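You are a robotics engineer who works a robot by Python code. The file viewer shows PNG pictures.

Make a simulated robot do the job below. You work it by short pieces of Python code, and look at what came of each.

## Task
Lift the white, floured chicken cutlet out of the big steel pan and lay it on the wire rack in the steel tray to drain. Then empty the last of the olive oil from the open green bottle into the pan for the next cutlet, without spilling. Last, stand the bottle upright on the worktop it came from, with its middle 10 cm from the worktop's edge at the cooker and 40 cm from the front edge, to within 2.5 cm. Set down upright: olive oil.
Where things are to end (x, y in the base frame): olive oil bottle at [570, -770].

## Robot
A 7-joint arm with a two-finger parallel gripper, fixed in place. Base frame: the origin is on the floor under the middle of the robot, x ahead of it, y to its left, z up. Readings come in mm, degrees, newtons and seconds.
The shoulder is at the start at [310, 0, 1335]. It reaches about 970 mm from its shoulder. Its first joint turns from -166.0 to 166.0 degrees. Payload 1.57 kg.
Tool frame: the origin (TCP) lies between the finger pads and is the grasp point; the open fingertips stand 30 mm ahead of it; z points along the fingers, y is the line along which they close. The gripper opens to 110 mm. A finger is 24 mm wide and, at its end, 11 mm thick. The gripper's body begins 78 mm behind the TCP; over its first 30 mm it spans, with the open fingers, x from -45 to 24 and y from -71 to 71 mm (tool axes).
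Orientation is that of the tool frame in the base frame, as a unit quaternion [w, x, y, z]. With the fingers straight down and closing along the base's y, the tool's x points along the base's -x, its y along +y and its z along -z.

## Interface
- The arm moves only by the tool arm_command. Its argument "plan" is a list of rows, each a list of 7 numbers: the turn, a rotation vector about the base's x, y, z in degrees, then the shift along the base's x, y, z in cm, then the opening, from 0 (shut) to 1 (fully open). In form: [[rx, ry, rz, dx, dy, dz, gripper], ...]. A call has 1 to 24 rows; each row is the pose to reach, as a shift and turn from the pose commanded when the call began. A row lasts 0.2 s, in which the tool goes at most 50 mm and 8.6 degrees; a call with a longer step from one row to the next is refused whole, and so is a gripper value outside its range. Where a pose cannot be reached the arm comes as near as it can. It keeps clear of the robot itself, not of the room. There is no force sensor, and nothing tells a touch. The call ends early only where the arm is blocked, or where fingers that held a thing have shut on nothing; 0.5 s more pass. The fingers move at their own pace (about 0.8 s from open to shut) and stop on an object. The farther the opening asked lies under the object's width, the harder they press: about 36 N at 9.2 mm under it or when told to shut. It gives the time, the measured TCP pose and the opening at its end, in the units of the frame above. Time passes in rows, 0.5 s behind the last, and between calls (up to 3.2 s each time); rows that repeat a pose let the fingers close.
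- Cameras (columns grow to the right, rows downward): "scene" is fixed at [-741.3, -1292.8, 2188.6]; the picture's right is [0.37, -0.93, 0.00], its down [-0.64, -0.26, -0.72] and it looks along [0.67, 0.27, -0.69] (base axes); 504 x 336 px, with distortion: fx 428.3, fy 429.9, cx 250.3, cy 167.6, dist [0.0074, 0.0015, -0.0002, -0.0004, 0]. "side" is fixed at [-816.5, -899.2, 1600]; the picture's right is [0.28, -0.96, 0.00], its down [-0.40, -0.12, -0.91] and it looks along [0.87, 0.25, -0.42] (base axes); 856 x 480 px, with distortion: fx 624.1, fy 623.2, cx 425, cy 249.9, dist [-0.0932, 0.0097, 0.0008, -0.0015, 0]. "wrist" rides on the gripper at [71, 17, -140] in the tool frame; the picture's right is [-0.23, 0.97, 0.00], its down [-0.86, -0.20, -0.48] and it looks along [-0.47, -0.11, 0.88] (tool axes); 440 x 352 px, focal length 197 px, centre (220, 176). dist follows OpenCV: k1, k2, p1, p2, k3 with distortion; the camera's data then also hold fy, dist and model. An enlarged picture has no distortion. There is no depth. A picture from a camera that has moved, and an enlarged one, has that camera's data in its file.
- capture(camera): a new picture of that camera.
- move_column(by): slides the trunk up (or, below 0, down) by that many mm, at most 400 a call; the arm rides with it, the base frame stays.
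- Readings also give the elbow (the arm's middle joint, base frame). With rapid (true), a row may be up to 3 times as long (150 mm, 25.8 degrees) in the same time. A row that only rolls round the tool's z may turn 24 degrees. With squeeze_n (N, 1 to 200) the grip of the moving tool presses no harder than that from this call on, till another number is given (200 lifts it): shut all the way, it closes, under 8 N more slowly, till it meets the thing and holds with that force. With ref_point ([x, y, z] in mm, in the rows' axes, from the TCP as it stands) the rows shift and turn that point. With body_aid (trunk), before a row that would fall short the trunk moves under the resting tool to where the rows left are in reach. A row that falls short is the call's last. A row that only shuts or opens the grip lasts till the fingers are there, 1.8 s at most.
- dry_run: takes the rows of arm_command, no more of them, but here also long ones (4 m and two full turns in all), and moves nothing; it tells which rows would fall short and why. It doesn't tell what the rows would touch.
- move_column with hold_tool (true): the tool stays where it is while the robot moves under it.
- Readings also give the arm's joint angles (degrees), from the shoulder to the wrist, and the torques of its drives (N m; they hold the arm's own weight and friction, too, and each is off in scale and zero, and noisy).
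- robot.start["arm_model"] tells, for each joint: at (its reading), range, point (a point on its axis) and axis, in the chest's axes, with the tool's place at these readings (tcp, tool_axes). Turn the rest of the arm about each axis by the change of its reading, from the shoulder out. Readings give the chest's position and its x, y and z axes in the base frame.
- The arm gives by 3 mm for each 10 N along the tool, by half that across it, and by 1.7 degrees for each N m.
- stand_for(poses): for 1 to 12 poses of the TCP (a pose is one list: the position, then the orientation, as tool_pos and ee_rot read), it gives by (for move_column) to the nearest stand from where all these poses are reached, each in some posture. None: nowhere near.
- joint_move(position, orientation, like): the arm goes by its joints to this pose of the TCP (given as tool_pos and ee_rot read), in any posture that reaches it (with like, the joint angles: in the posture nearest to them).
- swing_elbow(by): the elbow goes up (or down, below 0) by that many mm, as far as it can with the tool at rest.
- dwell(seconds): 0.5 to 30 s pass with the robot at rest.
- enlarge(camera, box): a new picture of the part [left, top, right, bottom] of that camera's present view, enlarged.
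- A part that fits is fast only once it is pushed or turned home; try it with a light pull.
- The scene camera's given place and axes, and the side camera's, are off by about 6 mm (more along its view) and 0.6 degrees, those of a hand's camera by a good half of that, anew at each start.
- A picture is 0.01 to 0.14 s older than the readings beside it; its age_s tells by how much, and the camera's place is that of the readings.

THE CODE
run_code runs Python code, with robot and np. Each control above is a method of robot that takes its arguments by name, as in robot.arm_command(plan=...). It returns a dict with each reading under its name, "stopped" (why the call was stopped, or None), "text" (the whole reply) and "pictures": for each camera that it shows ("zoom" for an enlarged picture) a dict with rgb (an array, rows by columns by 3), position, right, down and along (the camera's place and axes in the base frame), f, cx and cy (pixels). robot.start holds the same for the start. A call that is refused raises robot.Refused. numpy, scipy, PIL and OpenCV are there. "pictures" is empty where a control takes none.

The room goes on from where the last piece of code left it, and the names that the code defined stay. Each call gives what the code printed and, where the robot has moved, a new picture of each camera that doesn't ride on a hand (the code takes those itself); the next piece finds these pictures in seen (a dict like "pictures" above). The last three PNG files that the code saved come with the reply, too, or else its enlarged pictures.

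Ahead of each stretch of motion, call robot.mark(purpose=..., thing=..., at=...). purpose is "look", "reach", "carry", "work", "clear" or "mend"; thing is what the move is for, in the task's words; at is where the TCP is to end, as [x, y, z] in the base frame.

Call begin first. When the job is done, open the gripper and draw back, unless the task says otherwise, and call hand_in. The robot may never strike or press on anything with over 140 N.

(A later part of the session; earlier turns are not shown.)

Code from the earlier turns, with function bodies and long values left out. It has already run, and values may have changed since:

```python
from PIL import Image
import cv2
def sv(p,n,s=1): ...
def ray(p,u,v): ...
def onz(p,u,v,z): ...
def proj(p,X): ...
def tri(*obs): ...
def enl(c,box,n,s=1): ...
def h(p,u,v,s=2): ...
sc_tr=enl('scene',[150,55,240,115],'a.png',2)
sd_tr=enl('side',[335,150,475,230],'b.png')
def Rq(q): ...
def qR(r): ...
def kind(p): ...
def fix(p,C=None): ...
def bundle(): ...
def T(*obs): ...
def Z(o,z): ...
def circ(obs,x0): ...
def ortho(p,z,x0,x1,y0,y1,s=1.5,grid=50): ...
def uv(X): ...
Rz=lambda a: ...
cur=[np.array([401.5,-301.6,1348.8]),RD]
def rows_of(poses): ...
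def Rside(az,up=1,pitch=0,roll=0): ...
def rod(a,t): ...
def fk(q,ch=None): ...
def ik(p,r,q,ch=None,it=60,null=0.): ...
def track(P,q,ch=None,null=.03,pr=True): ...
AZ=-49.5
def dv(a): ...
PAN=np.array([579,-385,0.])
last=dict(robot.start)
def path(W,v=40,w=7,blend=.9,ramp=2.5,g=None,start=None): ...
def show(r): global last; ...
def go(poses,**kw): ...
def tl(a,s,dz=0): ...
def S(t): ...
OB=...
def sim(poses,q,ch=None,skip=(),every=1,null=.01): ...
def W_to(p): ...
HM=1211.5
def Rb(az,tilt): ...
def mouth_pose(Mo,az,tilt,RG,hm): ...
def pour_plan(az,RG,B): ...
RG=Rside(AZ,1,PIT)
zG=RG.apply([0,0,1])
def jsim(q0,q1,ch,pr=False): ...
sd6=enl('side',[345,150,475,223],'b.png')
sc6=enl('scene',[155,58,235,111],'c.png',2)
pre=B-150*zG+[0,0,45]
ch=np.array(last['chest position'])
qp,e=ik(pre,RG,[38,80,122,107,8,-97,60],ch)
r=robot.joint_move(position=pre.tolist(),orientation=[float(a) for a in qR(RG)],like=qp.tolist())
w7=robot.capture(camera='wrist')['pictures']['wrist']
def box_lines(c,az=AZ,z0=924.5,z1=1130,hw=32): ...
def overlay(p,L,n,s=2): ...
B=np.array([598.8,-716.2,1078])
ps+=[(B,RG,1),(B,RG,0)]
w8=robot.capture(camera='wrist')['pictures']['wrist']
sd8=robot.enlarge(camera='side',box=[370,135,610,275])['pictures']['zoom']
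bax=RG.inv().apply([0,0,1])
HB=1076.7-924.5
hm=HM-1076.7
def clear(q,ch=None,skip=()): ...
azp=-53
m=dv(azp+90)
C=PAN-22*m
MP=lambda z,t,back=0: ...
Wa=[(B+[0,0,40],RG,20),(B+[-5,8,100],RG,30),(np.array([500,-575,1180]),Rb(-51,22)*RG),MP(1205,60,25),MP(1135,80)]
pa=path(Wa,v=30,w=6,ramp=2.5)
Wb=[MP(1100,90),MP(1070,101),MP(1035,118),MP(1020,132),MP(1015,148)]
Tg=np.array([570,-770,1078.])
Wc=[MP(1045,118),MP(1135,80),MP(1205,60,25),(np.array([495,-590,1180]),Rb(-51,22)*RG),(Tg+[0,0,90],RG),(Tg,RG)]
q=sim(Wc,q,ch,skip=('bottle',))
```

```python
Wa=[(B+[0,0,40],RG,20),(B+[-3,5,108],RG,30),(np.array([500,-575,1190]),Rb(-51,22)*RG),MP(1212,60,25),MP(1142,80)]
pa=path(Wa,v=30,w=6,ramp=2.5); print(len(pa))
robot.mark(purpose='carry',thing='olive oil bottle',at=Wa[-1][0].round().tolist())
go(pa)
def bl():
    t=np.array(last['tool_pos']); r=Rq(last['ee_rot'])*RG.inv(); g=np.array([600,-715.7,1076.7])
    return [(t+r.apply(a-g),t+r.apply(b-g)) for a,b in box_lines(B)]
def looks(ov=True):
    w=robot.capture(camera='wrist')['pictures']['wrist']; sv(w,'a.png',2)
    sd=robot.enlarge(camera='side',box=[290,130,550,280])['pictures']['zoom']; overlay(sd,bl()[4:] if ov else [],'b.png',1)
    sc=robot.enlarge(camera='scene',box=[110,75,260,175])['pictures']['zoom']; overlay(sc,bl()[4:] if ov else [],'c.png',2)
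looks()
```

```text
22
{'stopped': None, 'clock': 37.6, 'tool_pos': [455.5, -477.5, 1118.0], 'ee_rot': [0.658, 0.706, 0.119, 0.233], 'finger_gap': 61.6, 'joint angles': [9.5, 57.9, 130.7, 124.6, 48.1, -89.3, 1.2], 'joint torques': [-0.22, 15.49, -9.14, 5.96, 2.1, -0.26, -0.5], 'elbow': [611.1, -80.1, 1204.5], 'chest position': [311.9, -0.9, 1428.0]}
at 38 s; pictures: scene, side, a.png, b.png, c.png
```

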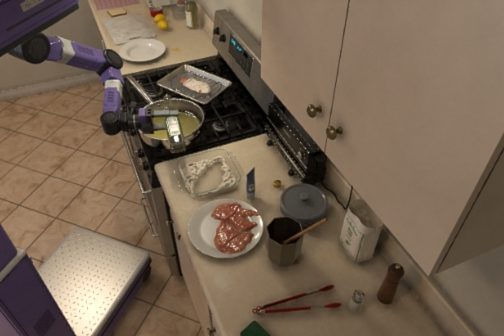

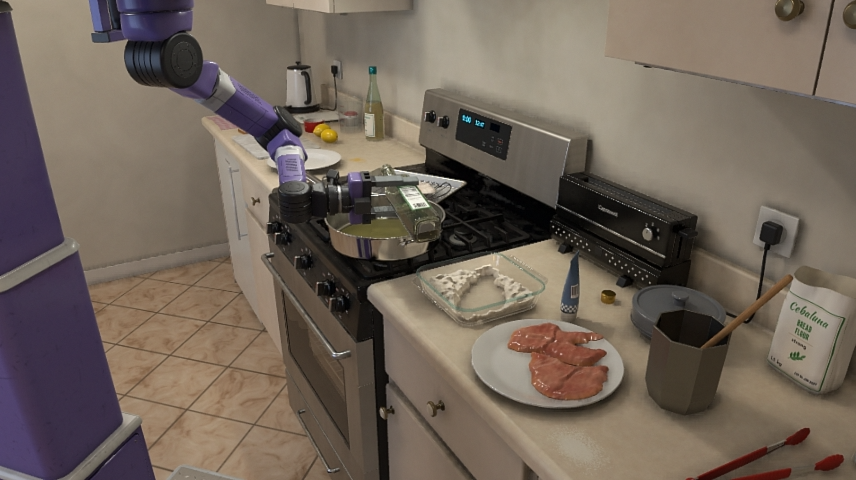

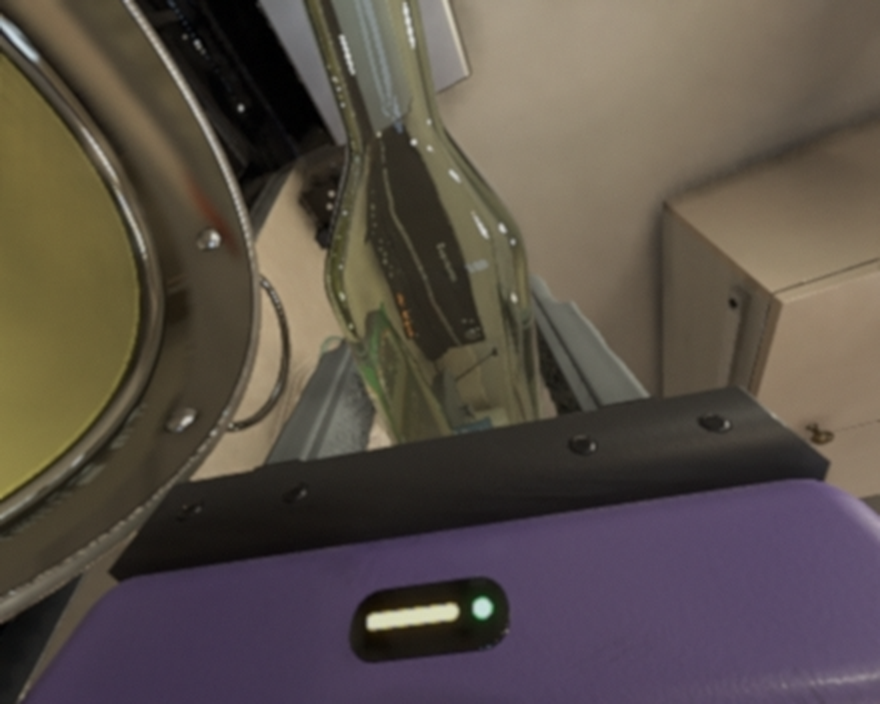

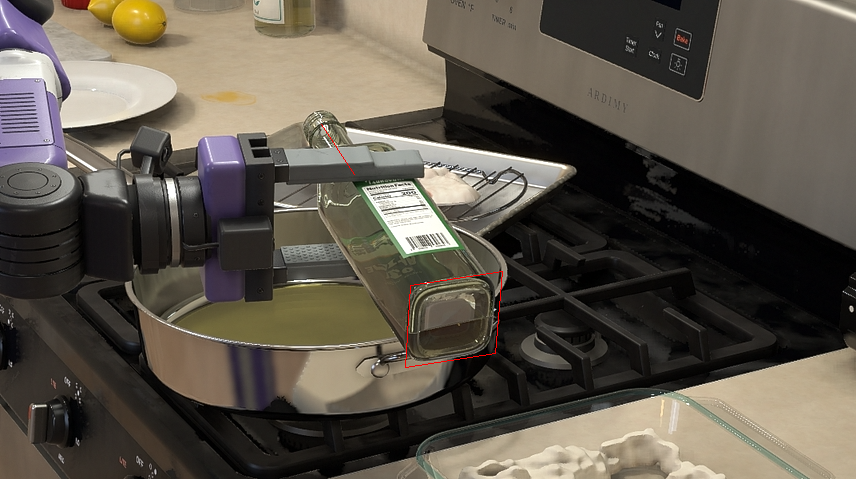

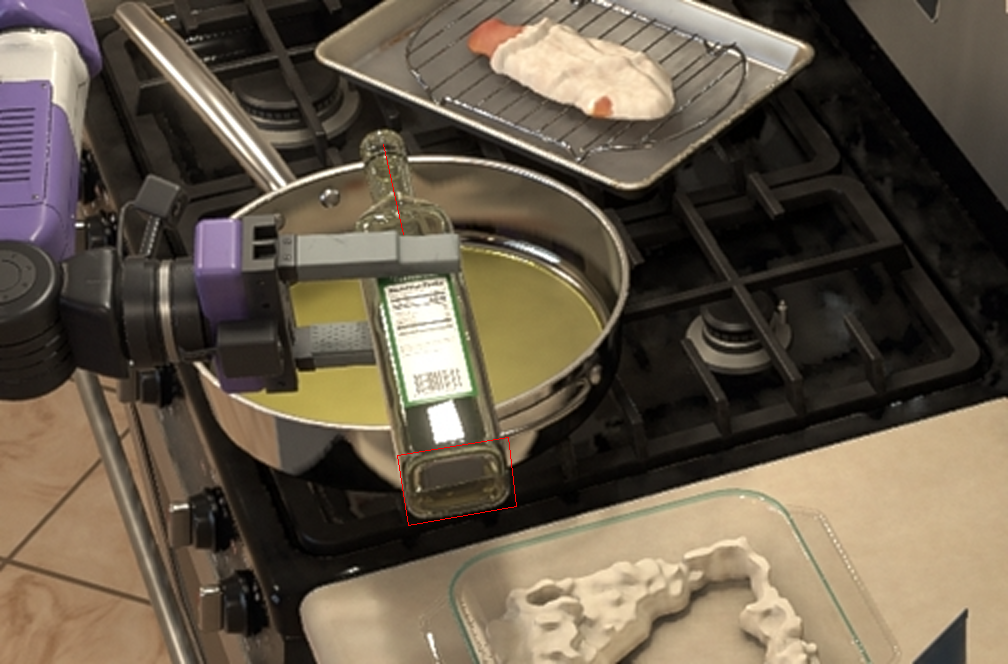

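```python
from scipy.interpolate import PchipInterpolator
zt=PchipInterpolator([80,90,101,118,132,148],[1142,1104,1072,1038,1025,1020])
tt=PchipInterpolator([0,1,6,24],[80,81.5,94,120])(np.arange(1,25))
pb=[MP(float(zt(t)),t)+(0,) for t in tt]
print(robot.dry_run(plan=rows_of(pb))['text'])
robot.mark(purpose='work',thing='olive oil bottle',at=MP(1020,148)[0].round().tolist())
go(pb); looks(False)
```

```text
every row is in reach
{'stopped': None, 'clock': 42.7, 'tool_pos': [468.6, -467.3, 1103.3], 'ee_rot': [0.73, 0.593, 0.341, 0.001], 'finger_gap': 61.6, 'joint angles': [0.4, 50.4, 132.8, 119.8, 60.4, -81.1, -38.3], 'joint torques': [-0.13, 12.5, -8.34, 6.08, 2.12, -0.35, -0.43], 'elbow': [586.6, -27.8, 1166.7], 'chest position': [311.3, -0.2, 1428.0]}
at 43 s; pictures: scene, side, a.png, b.png, c.png
```

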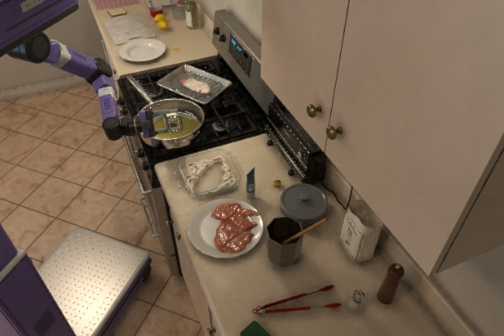

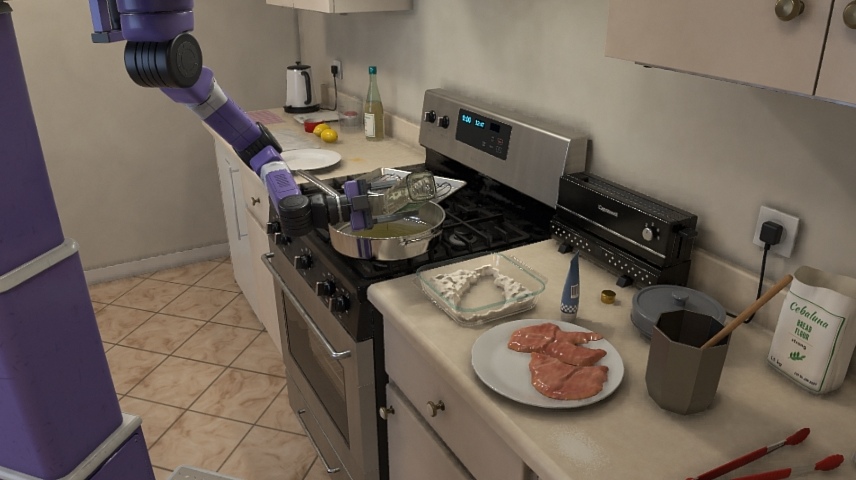

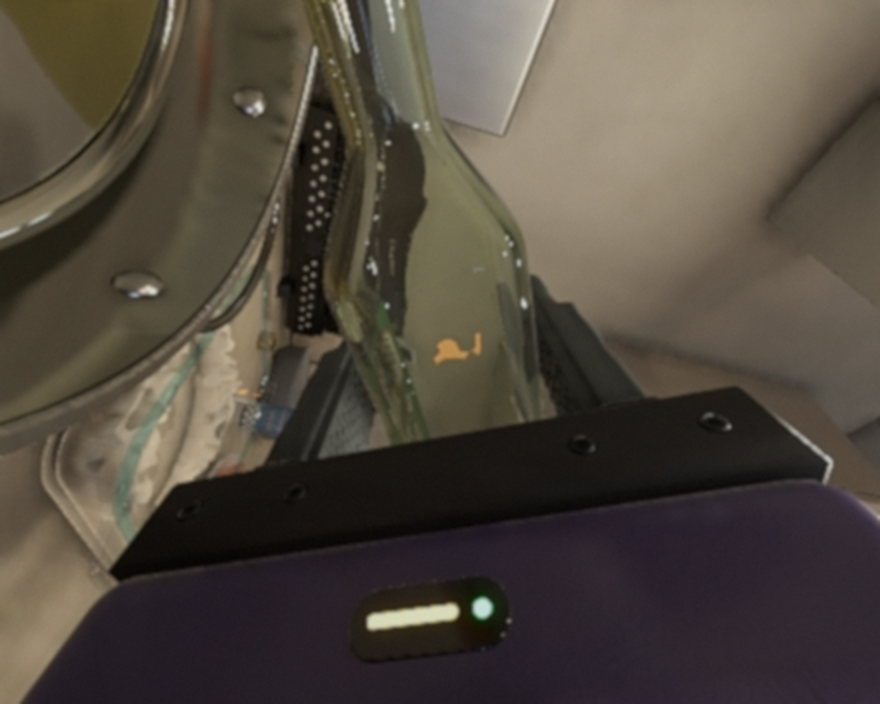

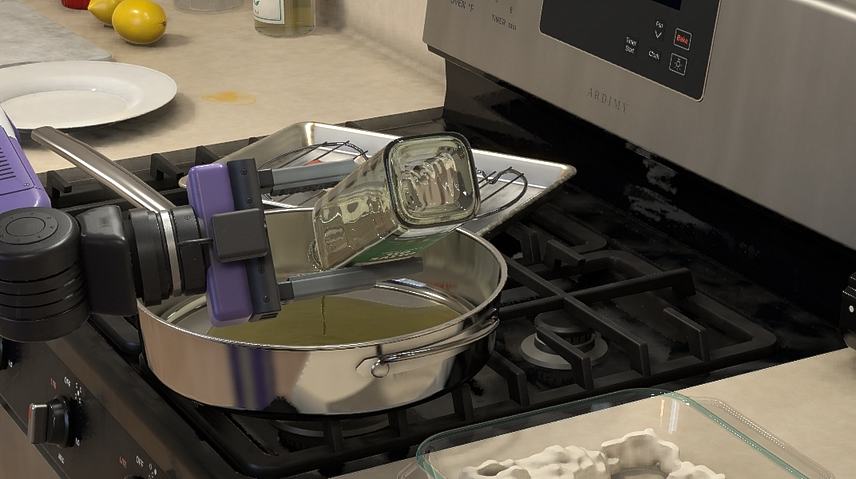

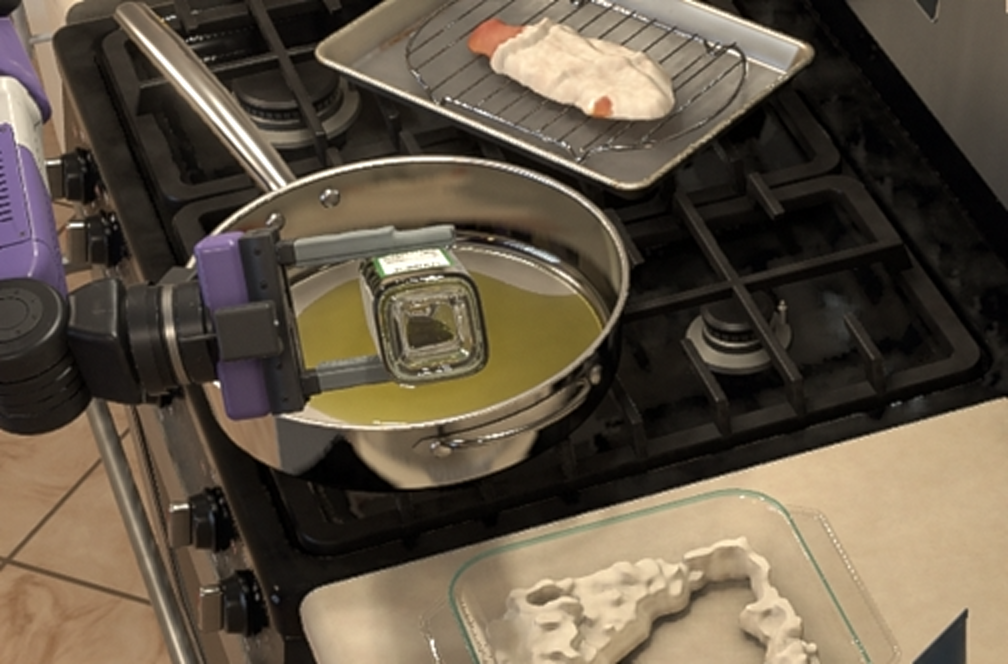

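```python
tt=PchipInterpolator([0,1,12,14],[120,121.2,146,148])(np.arange(1,15))
pb=[MP(float(zt(t)),t)+(0,) for t in tt]
print(robot.dry_run(plan=rows_of(pb))['text'])
go(pb)
z1=enl('side',[325,175,455,255],'a.png')
show(robot.dwell(seconds=4))
z2=enl('side',[325,175,455,255],'b.png')
w=robot.capture(camera='wrist')['pictures']['wrist']; sv(w,'c.png',2)
```

```text
every row is in reach
{'stopped': None, 'clock': 49.5, 'tool_pos': [504.5, -441.4, 1135.3], 'ee_rot': [0.731, 0.467, 0.47, -0.162], 'finger_gap': 61.5, 'joint angles': [-9.4, 50.6, 133.9, 124.0, 64.4, -77.2, -64.6], 'joint torques': [0.72, 11.99, -7.67, 7.62, 1.99, -0.18, -0.44], 'elbow': [589.2, 17.3, 1167.1], 'chest position': [311.0, -0.5, 1428.6]}
a.png (479, 856, 3) 3716.1 636.9 448.4
{'stopped': None, 'clock': 53.8, 'tool_pos': [503.8, -441.7, 1134.4], 'ee_rot': [0.731, 0.468, 0.469, -0.161], 'finger_gap': 61.5, 'joint angles': [-9.4, 50.7, 133.9, 123.8, 64.4, -77.2, -64.7], 'joint torques': [0.54, 12.06, -7.52, 6.47, 1.96, -0.31, -0.4], 'elbow': [589.2, 17.3, 1167.1], 'chest position': [311.0, -0.6, 1428.6]}
b.png (479, 856, 3) 3716.1 636.9 448.4
at 54 s; pictures: scene, side, a.png, b.png, c.png
```

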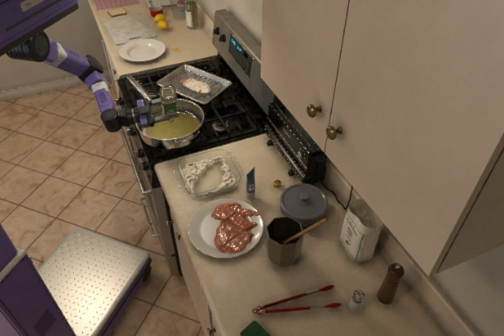

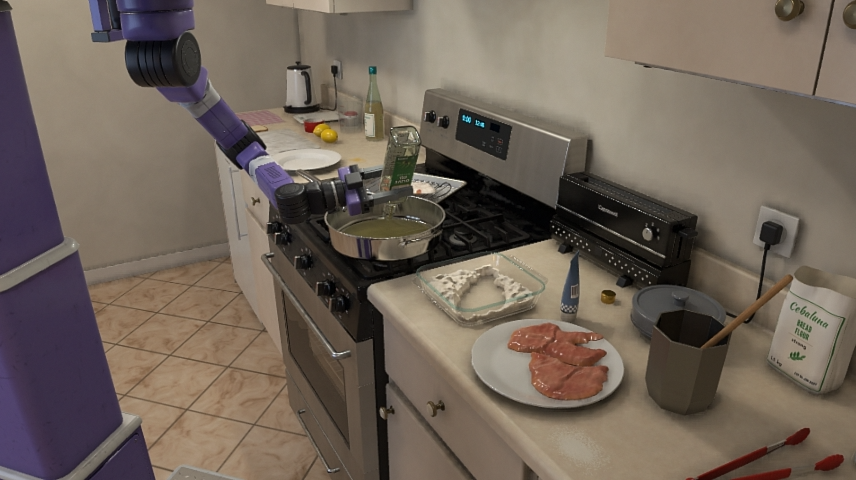

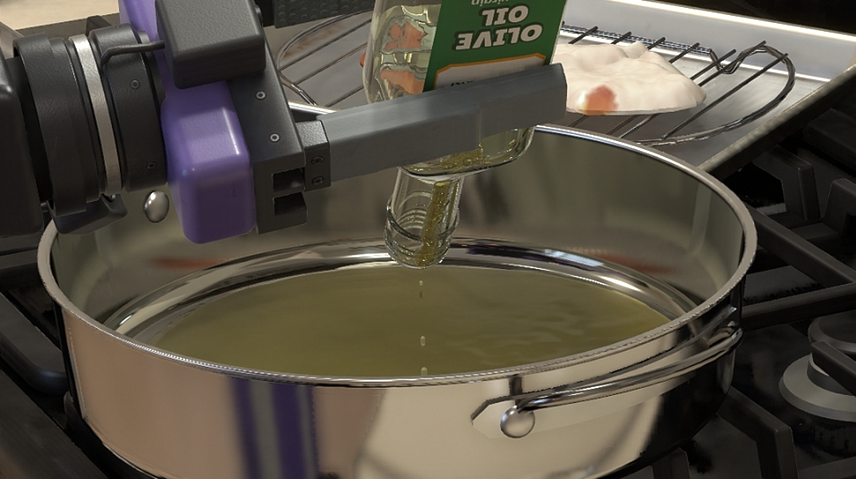

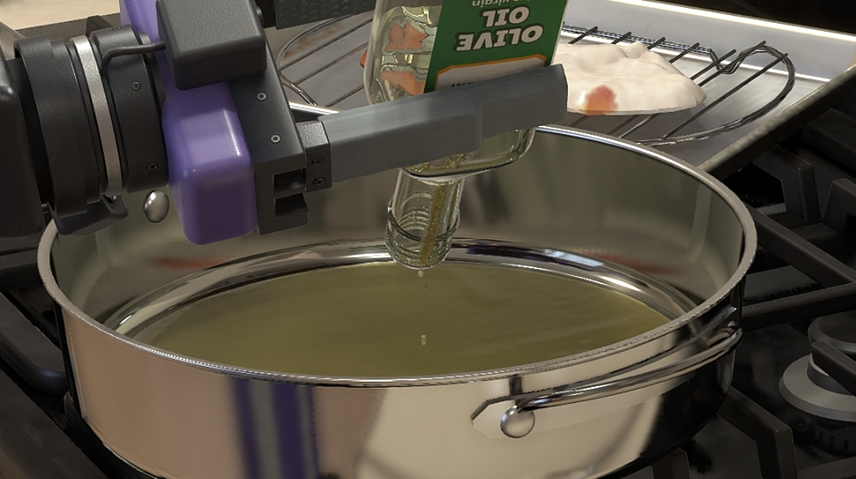

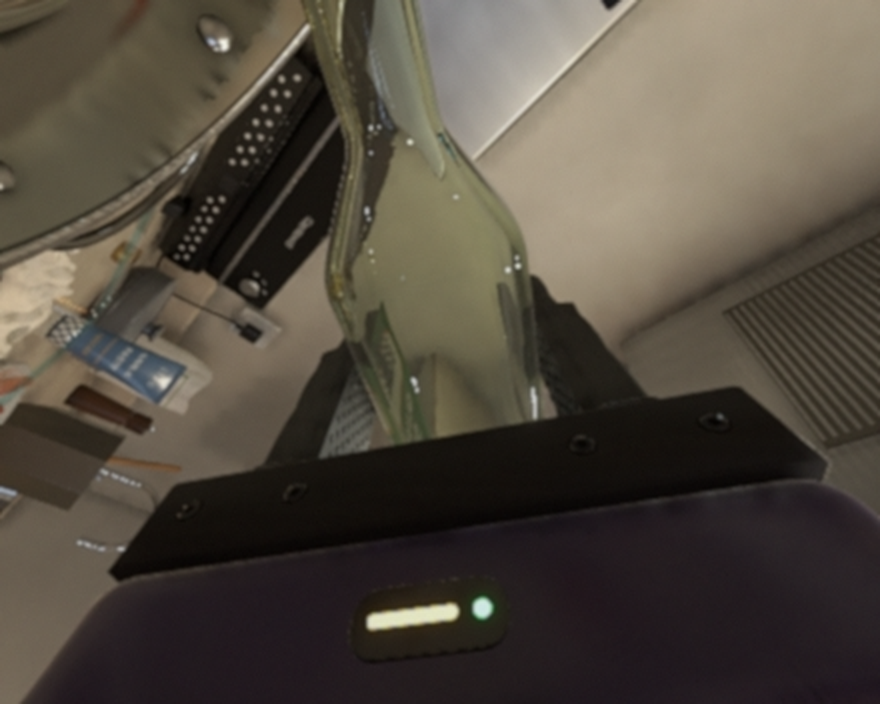

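```python
show(robot.dwell(seconds=8))
z2=enl('side',[325,175,455,255],'b.png')
```

```text
{'stopped': None, 'clock': 65.2, 'tool_pos': [503.8, -441.7, 1134.4], 'ee_rot': [0.731, 0.468, 0.469, -0.161], 'finger_gap': 61.5, 'joint angles': [-9.4, 50.7, 133.9, 123.8, 64.4, -77.2, -64.7], 'joint torques': [0.16, 11.89, -7.51, 6.45, 2.03, -0.23, -0.37], 'elbow': [589.2, 17.3, 1167.1], 'chest position': [311.0, -0.6, 1428.6]}
b.png (479, 856, 3) 3716.1 636.9 448.4
at 65 s; pictures: scene, side, b.png
```

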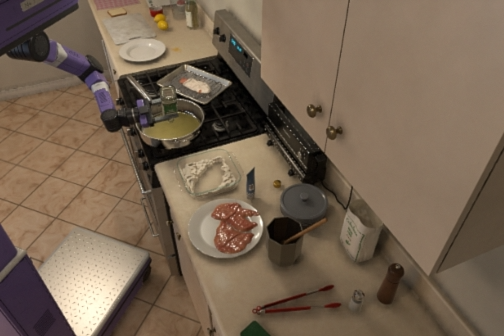

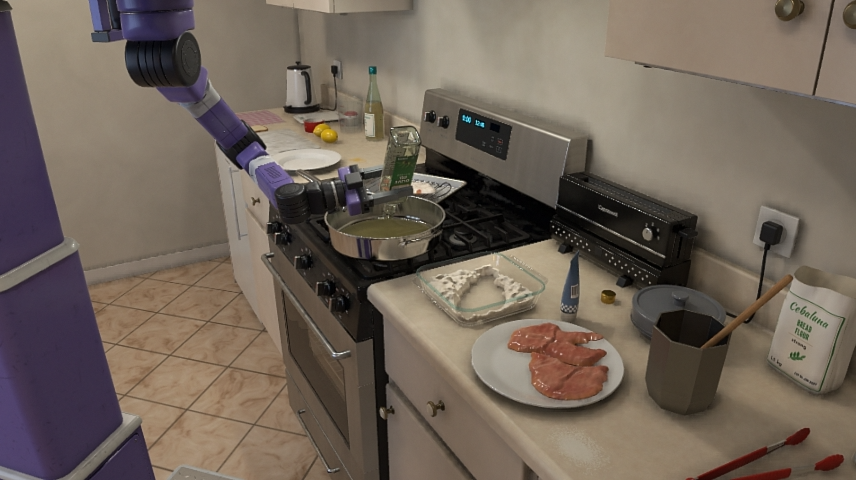

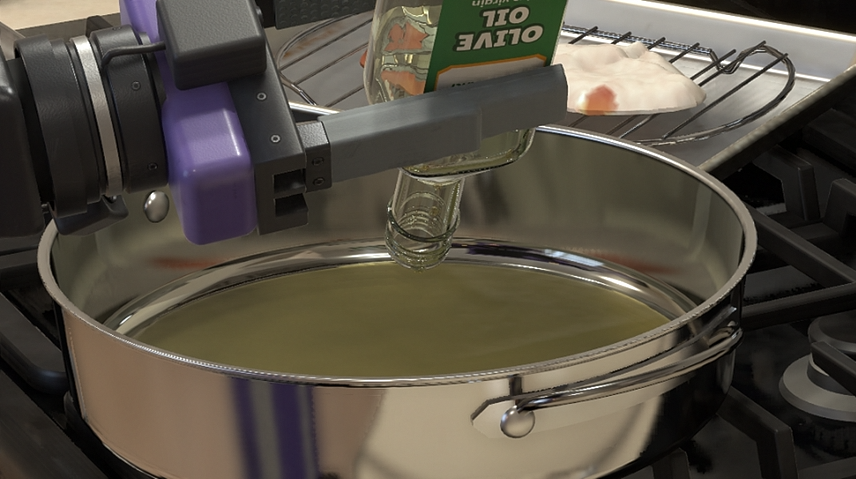

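```python
Tg=np.array([570,-770,1078.])
Wc=[MP(1035,132),MP(1050,118),MP(1085,100),MP(1145,80),MP(1212,60,25),(np.array([495,-590,1190]),Rb(-51,22)*RG),(Tg+[0,0,85],RG)]
pc=path(Wc,v=42,w=7.7,ramp=2.5); print(len(pc))
sim(pc,np.array(last['joint angles']),ch,skip=('bottle',),every=2)
print(robot.dry_run(plan=rows_of(pc))['text'])
robot.mark(purpose='carry',thing='olive oil bottle',at=Tg.tolist())
go(pc)
w=robot.capture(camera='wrist')['pictures']['wrist']; sv(w,'a.png',2)
sd=robot.enlarge(camera='side',box=[390,105,700,295])['pictures']['zoom']; overlay(sd,bl()[4:]+box_lines(Tg)[4:8],'b.png',1)
sc=robot.enlarge(camera='scene',box=[170,75,320,175])['pictures']['zoom']; overlay(sc,bl()[4:]+box_lines(Tg)[4:8],'c.png',2)
```

```text
24
0 [ 502. -443. 1133.] [ -9.  50. 134. 123.  64. -77. -63.] dq 2  elb [ 589.   16. 1167.] clr 29 cam rim
2 [ 486. -455. 1126.] [ -5.  50. 133. 122.  62. -79. -51.] dq 8  elb [ 588.   -4. 1166.] clr 36 cam rim
4 [ 469. -468. 1116.] [ -0.  50. 132. 121.  60. -80. -36.] dq 7  elb [ 587.  -25. 1167.] clr 32 body rim
6 [ 459. -476. 1111.] [  3.  51. 131. 121.  57. -82. -21.] dq 7  elb [ 590.  -43. 1172.] clr 25 body rim
8 [ 455. -478. 1116.] [  6.  53. 130. 123.  52. -84.  -6.] dq 8  elb [ 598.  -57. 1184.] clr 26 body rim
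10 [ 453. -480. 1128.] [  9.  56. 128. 125.  47. -88.  10.] dq 8  elb [ 607.  -74. 1200.] clr 38 body rim
12 [ 453. -491. 1145.] [ 13.  59. 125. 127.  41. -92.  26.] dq 8  elb [ 613.  -99. 1217.] clr 56 btl dish
14 [ 467. -527. 1163.] [ 18.  63. 118. 124.  31. -93.  39.] dq 7  elb [ 617. -134. 1244.] clr 46 btl dish
16 [ 486. -570. 1180.] [ 24.  68. 113. 118.  22. -92.  51.] dq 6  elb [ 616. -172. 1278.] clr 44 btl dish
18 [ 511. -629. 1183.] [ 30.  73. 110. 107.  16. -88.  60.] dq 7  elb [ 605. -210. 1305.] clr 33 btl dish
20 [ 542. -703. 1173.] [ 38.  75. 108.  89.  11. -79.  65.] dq 10  elb [ 576. -252. 1319.] clr 20 btl dish
22 [ 567. -763. 1164.] [ 46.  75. 107.  70.   8. -69.  70.] dq 8  elb [ 537. -289. 1324.] clr 44 btl dish
23 [ 570. -770. 1163.] [ 48.  75. 107.  67.   8. -68.  70.] dq 3  elb [ 531. -294. 1324.] clr 50 btl dish
every row is in reach
{'stopped': None, 'clock': 70.7, 'tool_pos': [570.2, -769.6, 1166.5], 'ee_rot': [0.274, 0.686, -0.315, 0.596], 'finger_gap': 61.5, 'joint angles': [48.7, 80.8, 115.0, 69.0, 1.4, -68.9, 64.5], 'joint torques': [0.04, 29.69, -10.1, -1.53, 1.52, -0.76, -0.36], 'elbow': [531.5, -307.7, 1352.9], 'chest position': [310.8, -2.5, 1429.7]}
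at 71 s; pictures: scene, side, a.png, b.png, c.png
```

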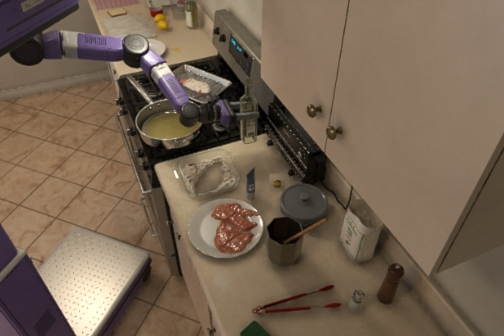

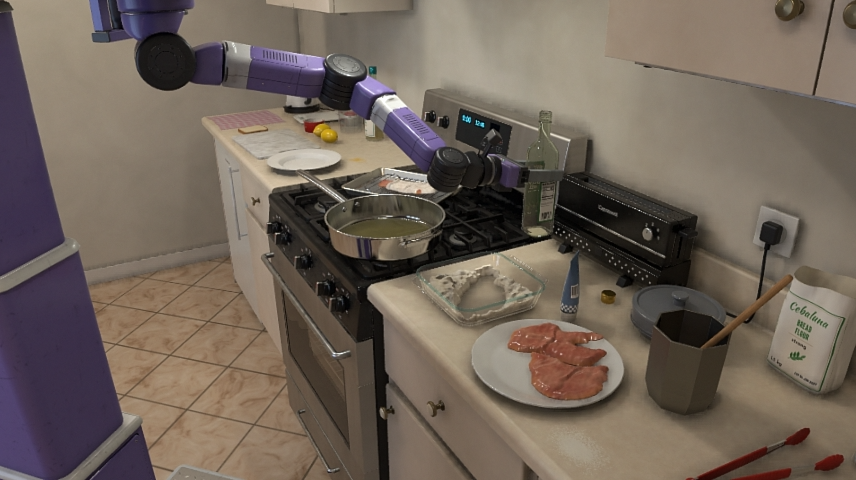

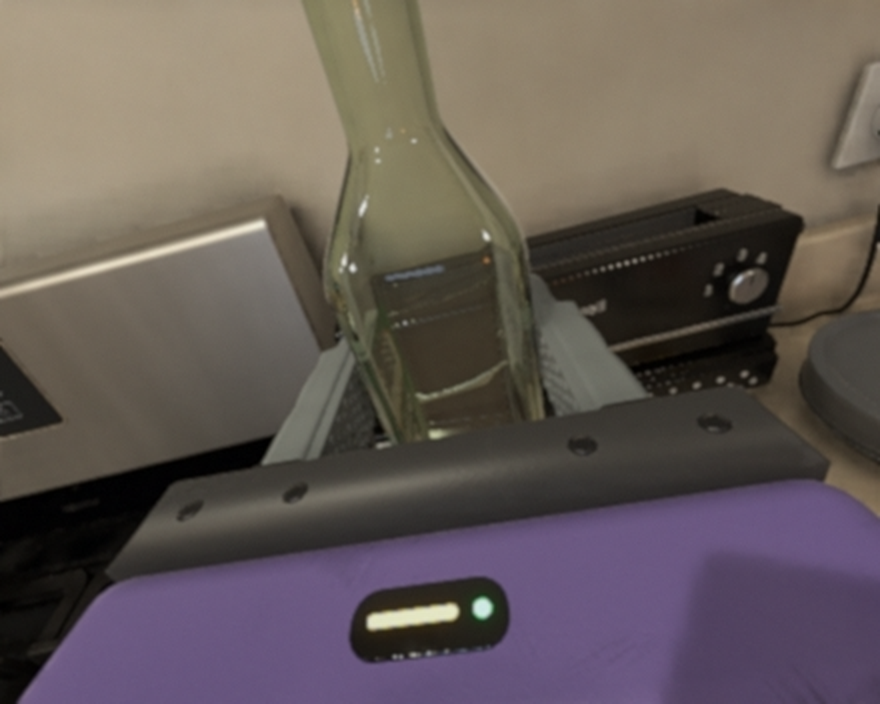

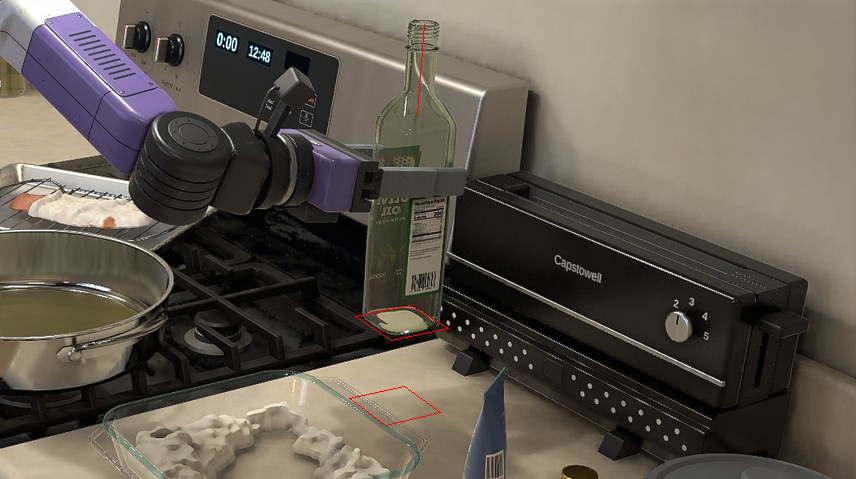

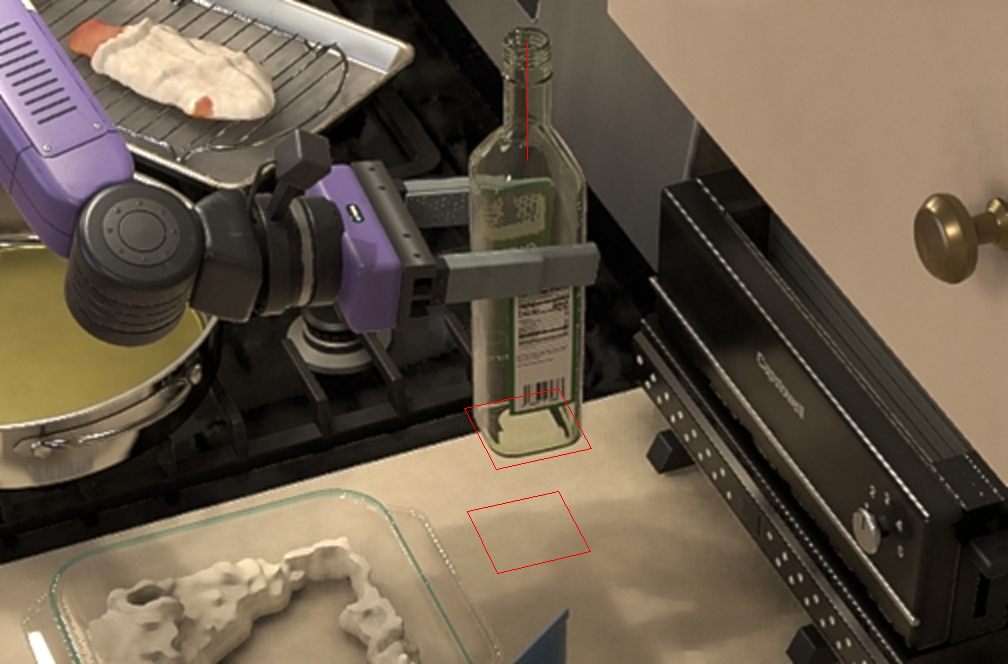

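```python
Te=np.array([570.5,-770,1075.])
ps=path([(Te+[0,0,14],RG,24),(Te,RG,6)],ramp=2,blend=.7)
go(ps)
sd=robot.enlarge(camera='side',box=[410,135,680,295])['pictures']['zoom']; overlay(sd,box_lines(Tg)[4:],'b.png',1)
sc=robot.enlarge(camera='scene',box=[185,90,305,170])['pictures']['zoom']; overlay(sc,box_lines(Tg)[4:],'c.png',2)
```

```text
{'stopped': None, 'clock': 72.4, 'tool_pos': [569.2, -770.6, 1076.1], 'ee_rot': [0.275, 0.685, -0.314, 0.597], 'finger_gap': 61.5, 'joint angles': [54.0, 71.3, 116.4, 54.6, 8.5, -63.7, 58.1], 'joint torques': [0.03, 23.99, -6.19, -1.99, 0.56, -0.5, -0.45], 'elbow': [493.8, -310.3, 1291.3], 'chest position': [310.7, -2.3, 1429.9]}
at 73 s; pictures: scene, side, b.png, c.png
```

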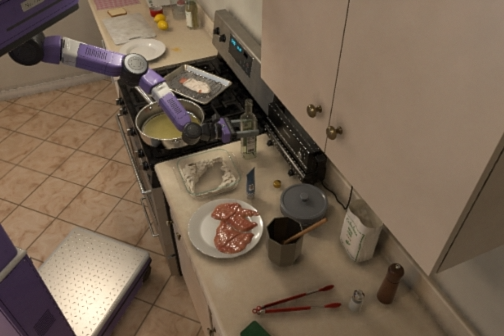

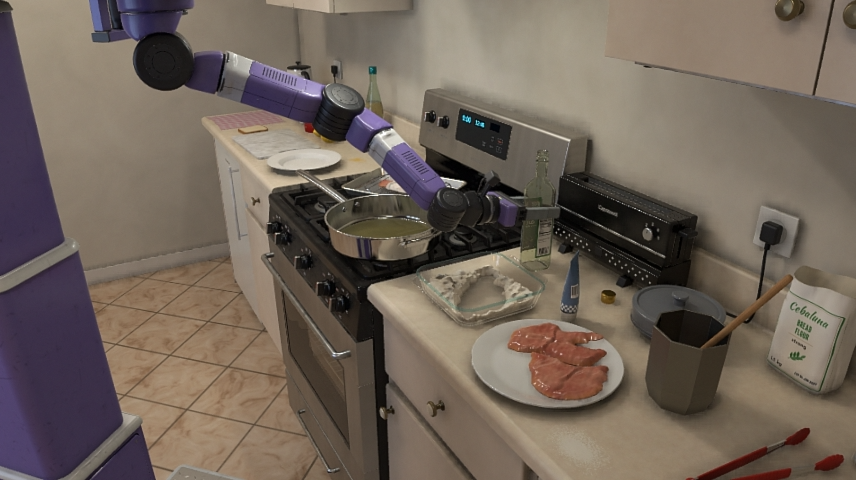

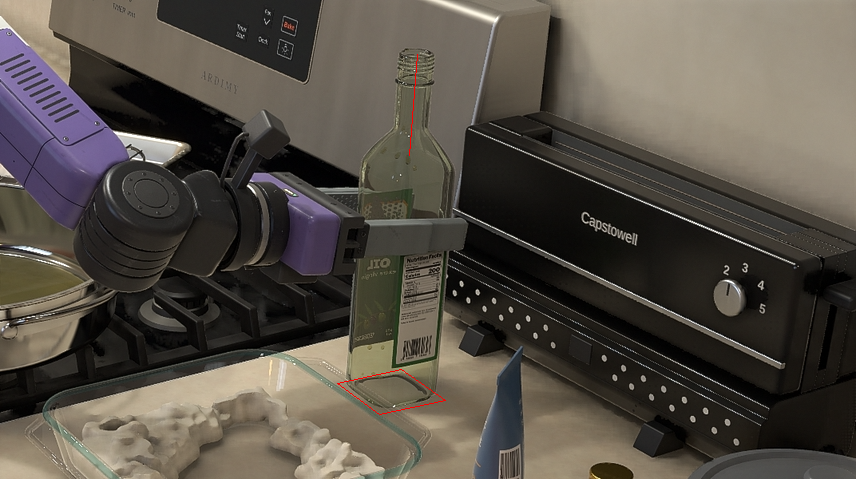

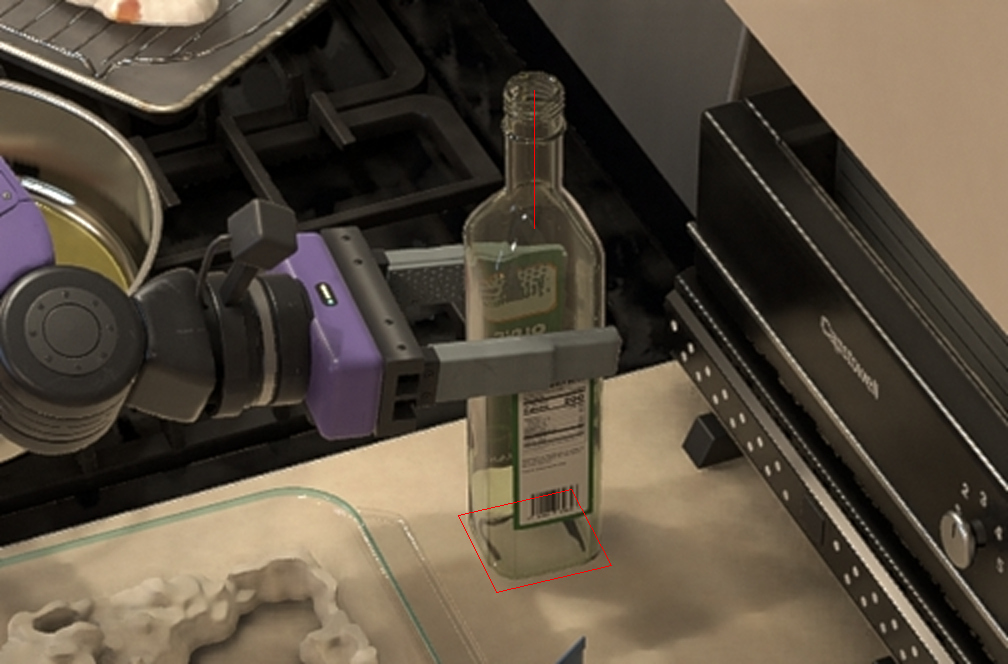

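```python
out=Te-160*zG+[0,0,60]
ps=[(Te,RG,1.0)]+path([(Te-80*zG+[0,0,8],RG,26),(out,RG,36)],ramp=2,g=1.0)
sim(ps,np.array(last['joint angles']),ch,skip=('bottle','top','dish'),every=3)
print(robot.dry_run(plan=rows_of(ps))['text'])
robot.mark(purpose='clear',thing='olive oil bottle',at=out.round().tolist())
go(ps)
sdf=robot.enlarge(camera='side',box=[410,135,680,295])['pictures']['zoom']; overlay(sdf,box_lines(Tg)[4:],'a.png',1)
scf=enl('scene',[110,55,290,175],'b.png',2)
sdg=enl('side',[290,130,560,290],'c.png')
```

```text
0 [ 570. -770. 1075.] [ 55.  71. 116.  53.   9. -63.  58.] dq 2  elb [ 488. -308. 1289.] clr 66 btl toaster
3 [ 538. -732. 1088.] [ 49.  72. 116.  70.  10. -74.  61.] dq 8  elb [ 519. -291. 1297.] clr 75 body loop
6 [ 486. -671. 1135.] [ 44.  75. 115.  92.   9. -90.  66.] dq 8  elb [ 551. -274. 1314.] clr 79 btl loop
8 [ 468. -650. 1157.] [ 42.  75. 114.  99.   9. -95.  69.] dq 2  elb [ 558. -270. 1321.] clr 62 btl loop
every row is in reach
{'stopped': None, 'clock': 75.3, 'tool_pos': [469.1, -649.3, 1157.3], 'ee_rot': [0.275, 0.686, -0.316, 0.594], 'finger_gap': 109.8, 'joint angles': [43.3, 78.9, 116.9, 100.2, 5.4, -96.0, 64.8], 'joint torques': [0.52, 22.15, -9.5, 0.14, 1.13, -0.65, -0.36], 'elbow': [556.4, -277.0, 1338.6], 'chest position': [310.7, -2.0, 1430.0]}
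b.png (332, 504, 3) 1188.9 391.3 311.1
c.png (479, 856, 3) 1850.8 427.5 359.3
at 75 s; pictures: scene, side, a.png, b.png, c.png
```

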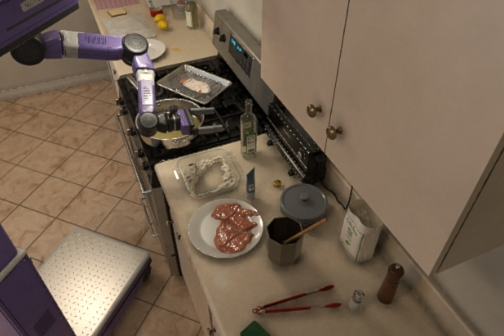

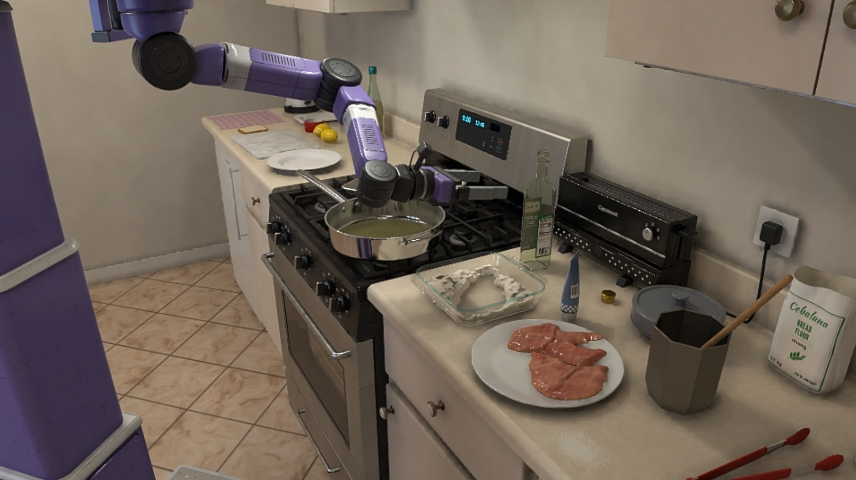

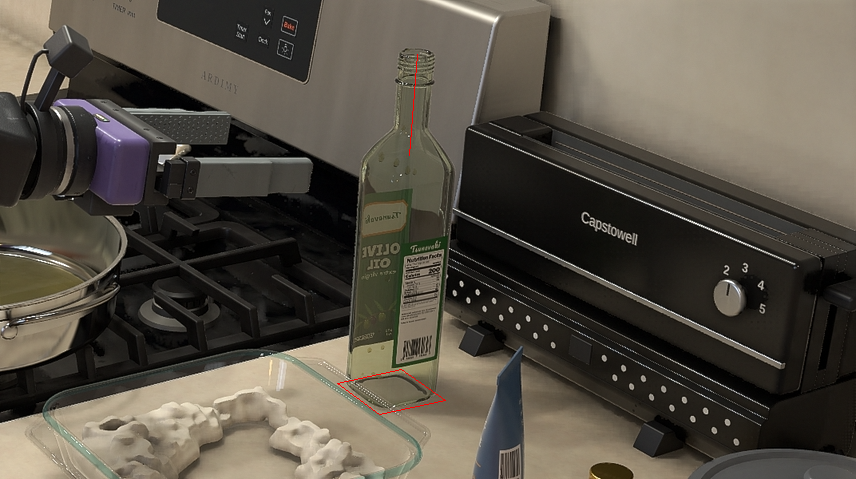

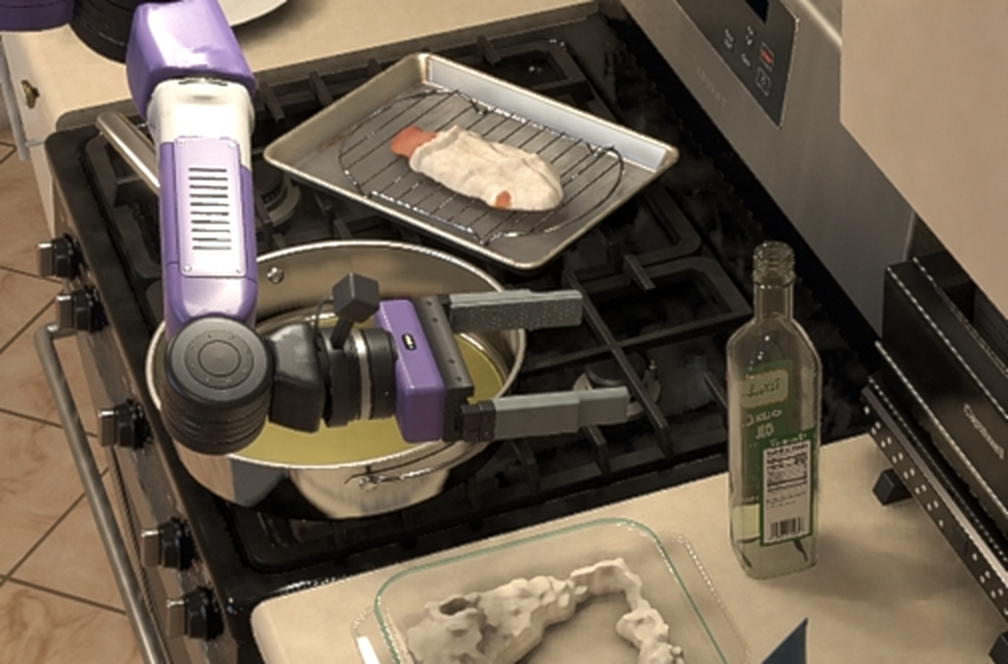

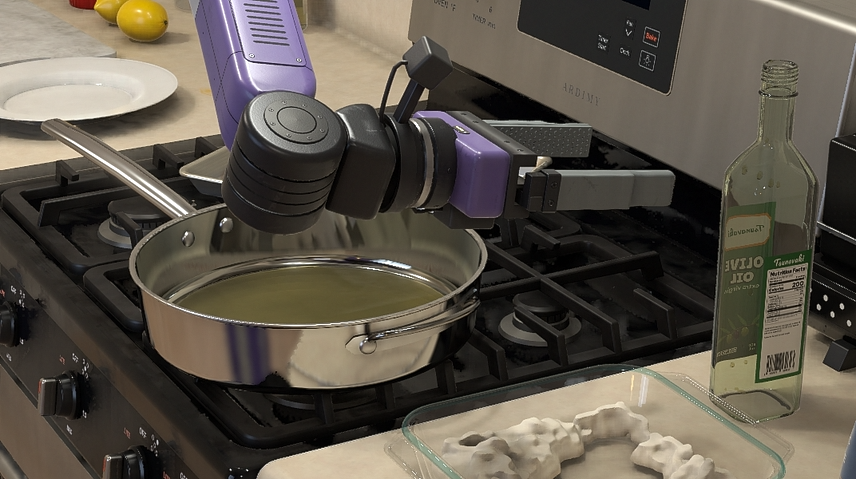

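```python
k=T(h(scf,773,251),(sdg,780,65)); print('bottle',k,uv(k[0]))
print('rack wire',T(h(sc6,815,297),(sd6,667,210))[0],'was',T(h(sc_tr,764,290),(sd_tr,660,190))[0])
```

```text
bottle (array([ 572.2, -769.1, 1211.2]), array([0.4, 0.4])) [ -96.1  399.  1211.2]
rack wire [ 997.1 -438.2  969.6] was [1001.4 -428.7  968.1]
at 75 s; pictures: none, as the robot has not moved
```

Request:
hand_in()

```text
Handed in.
```

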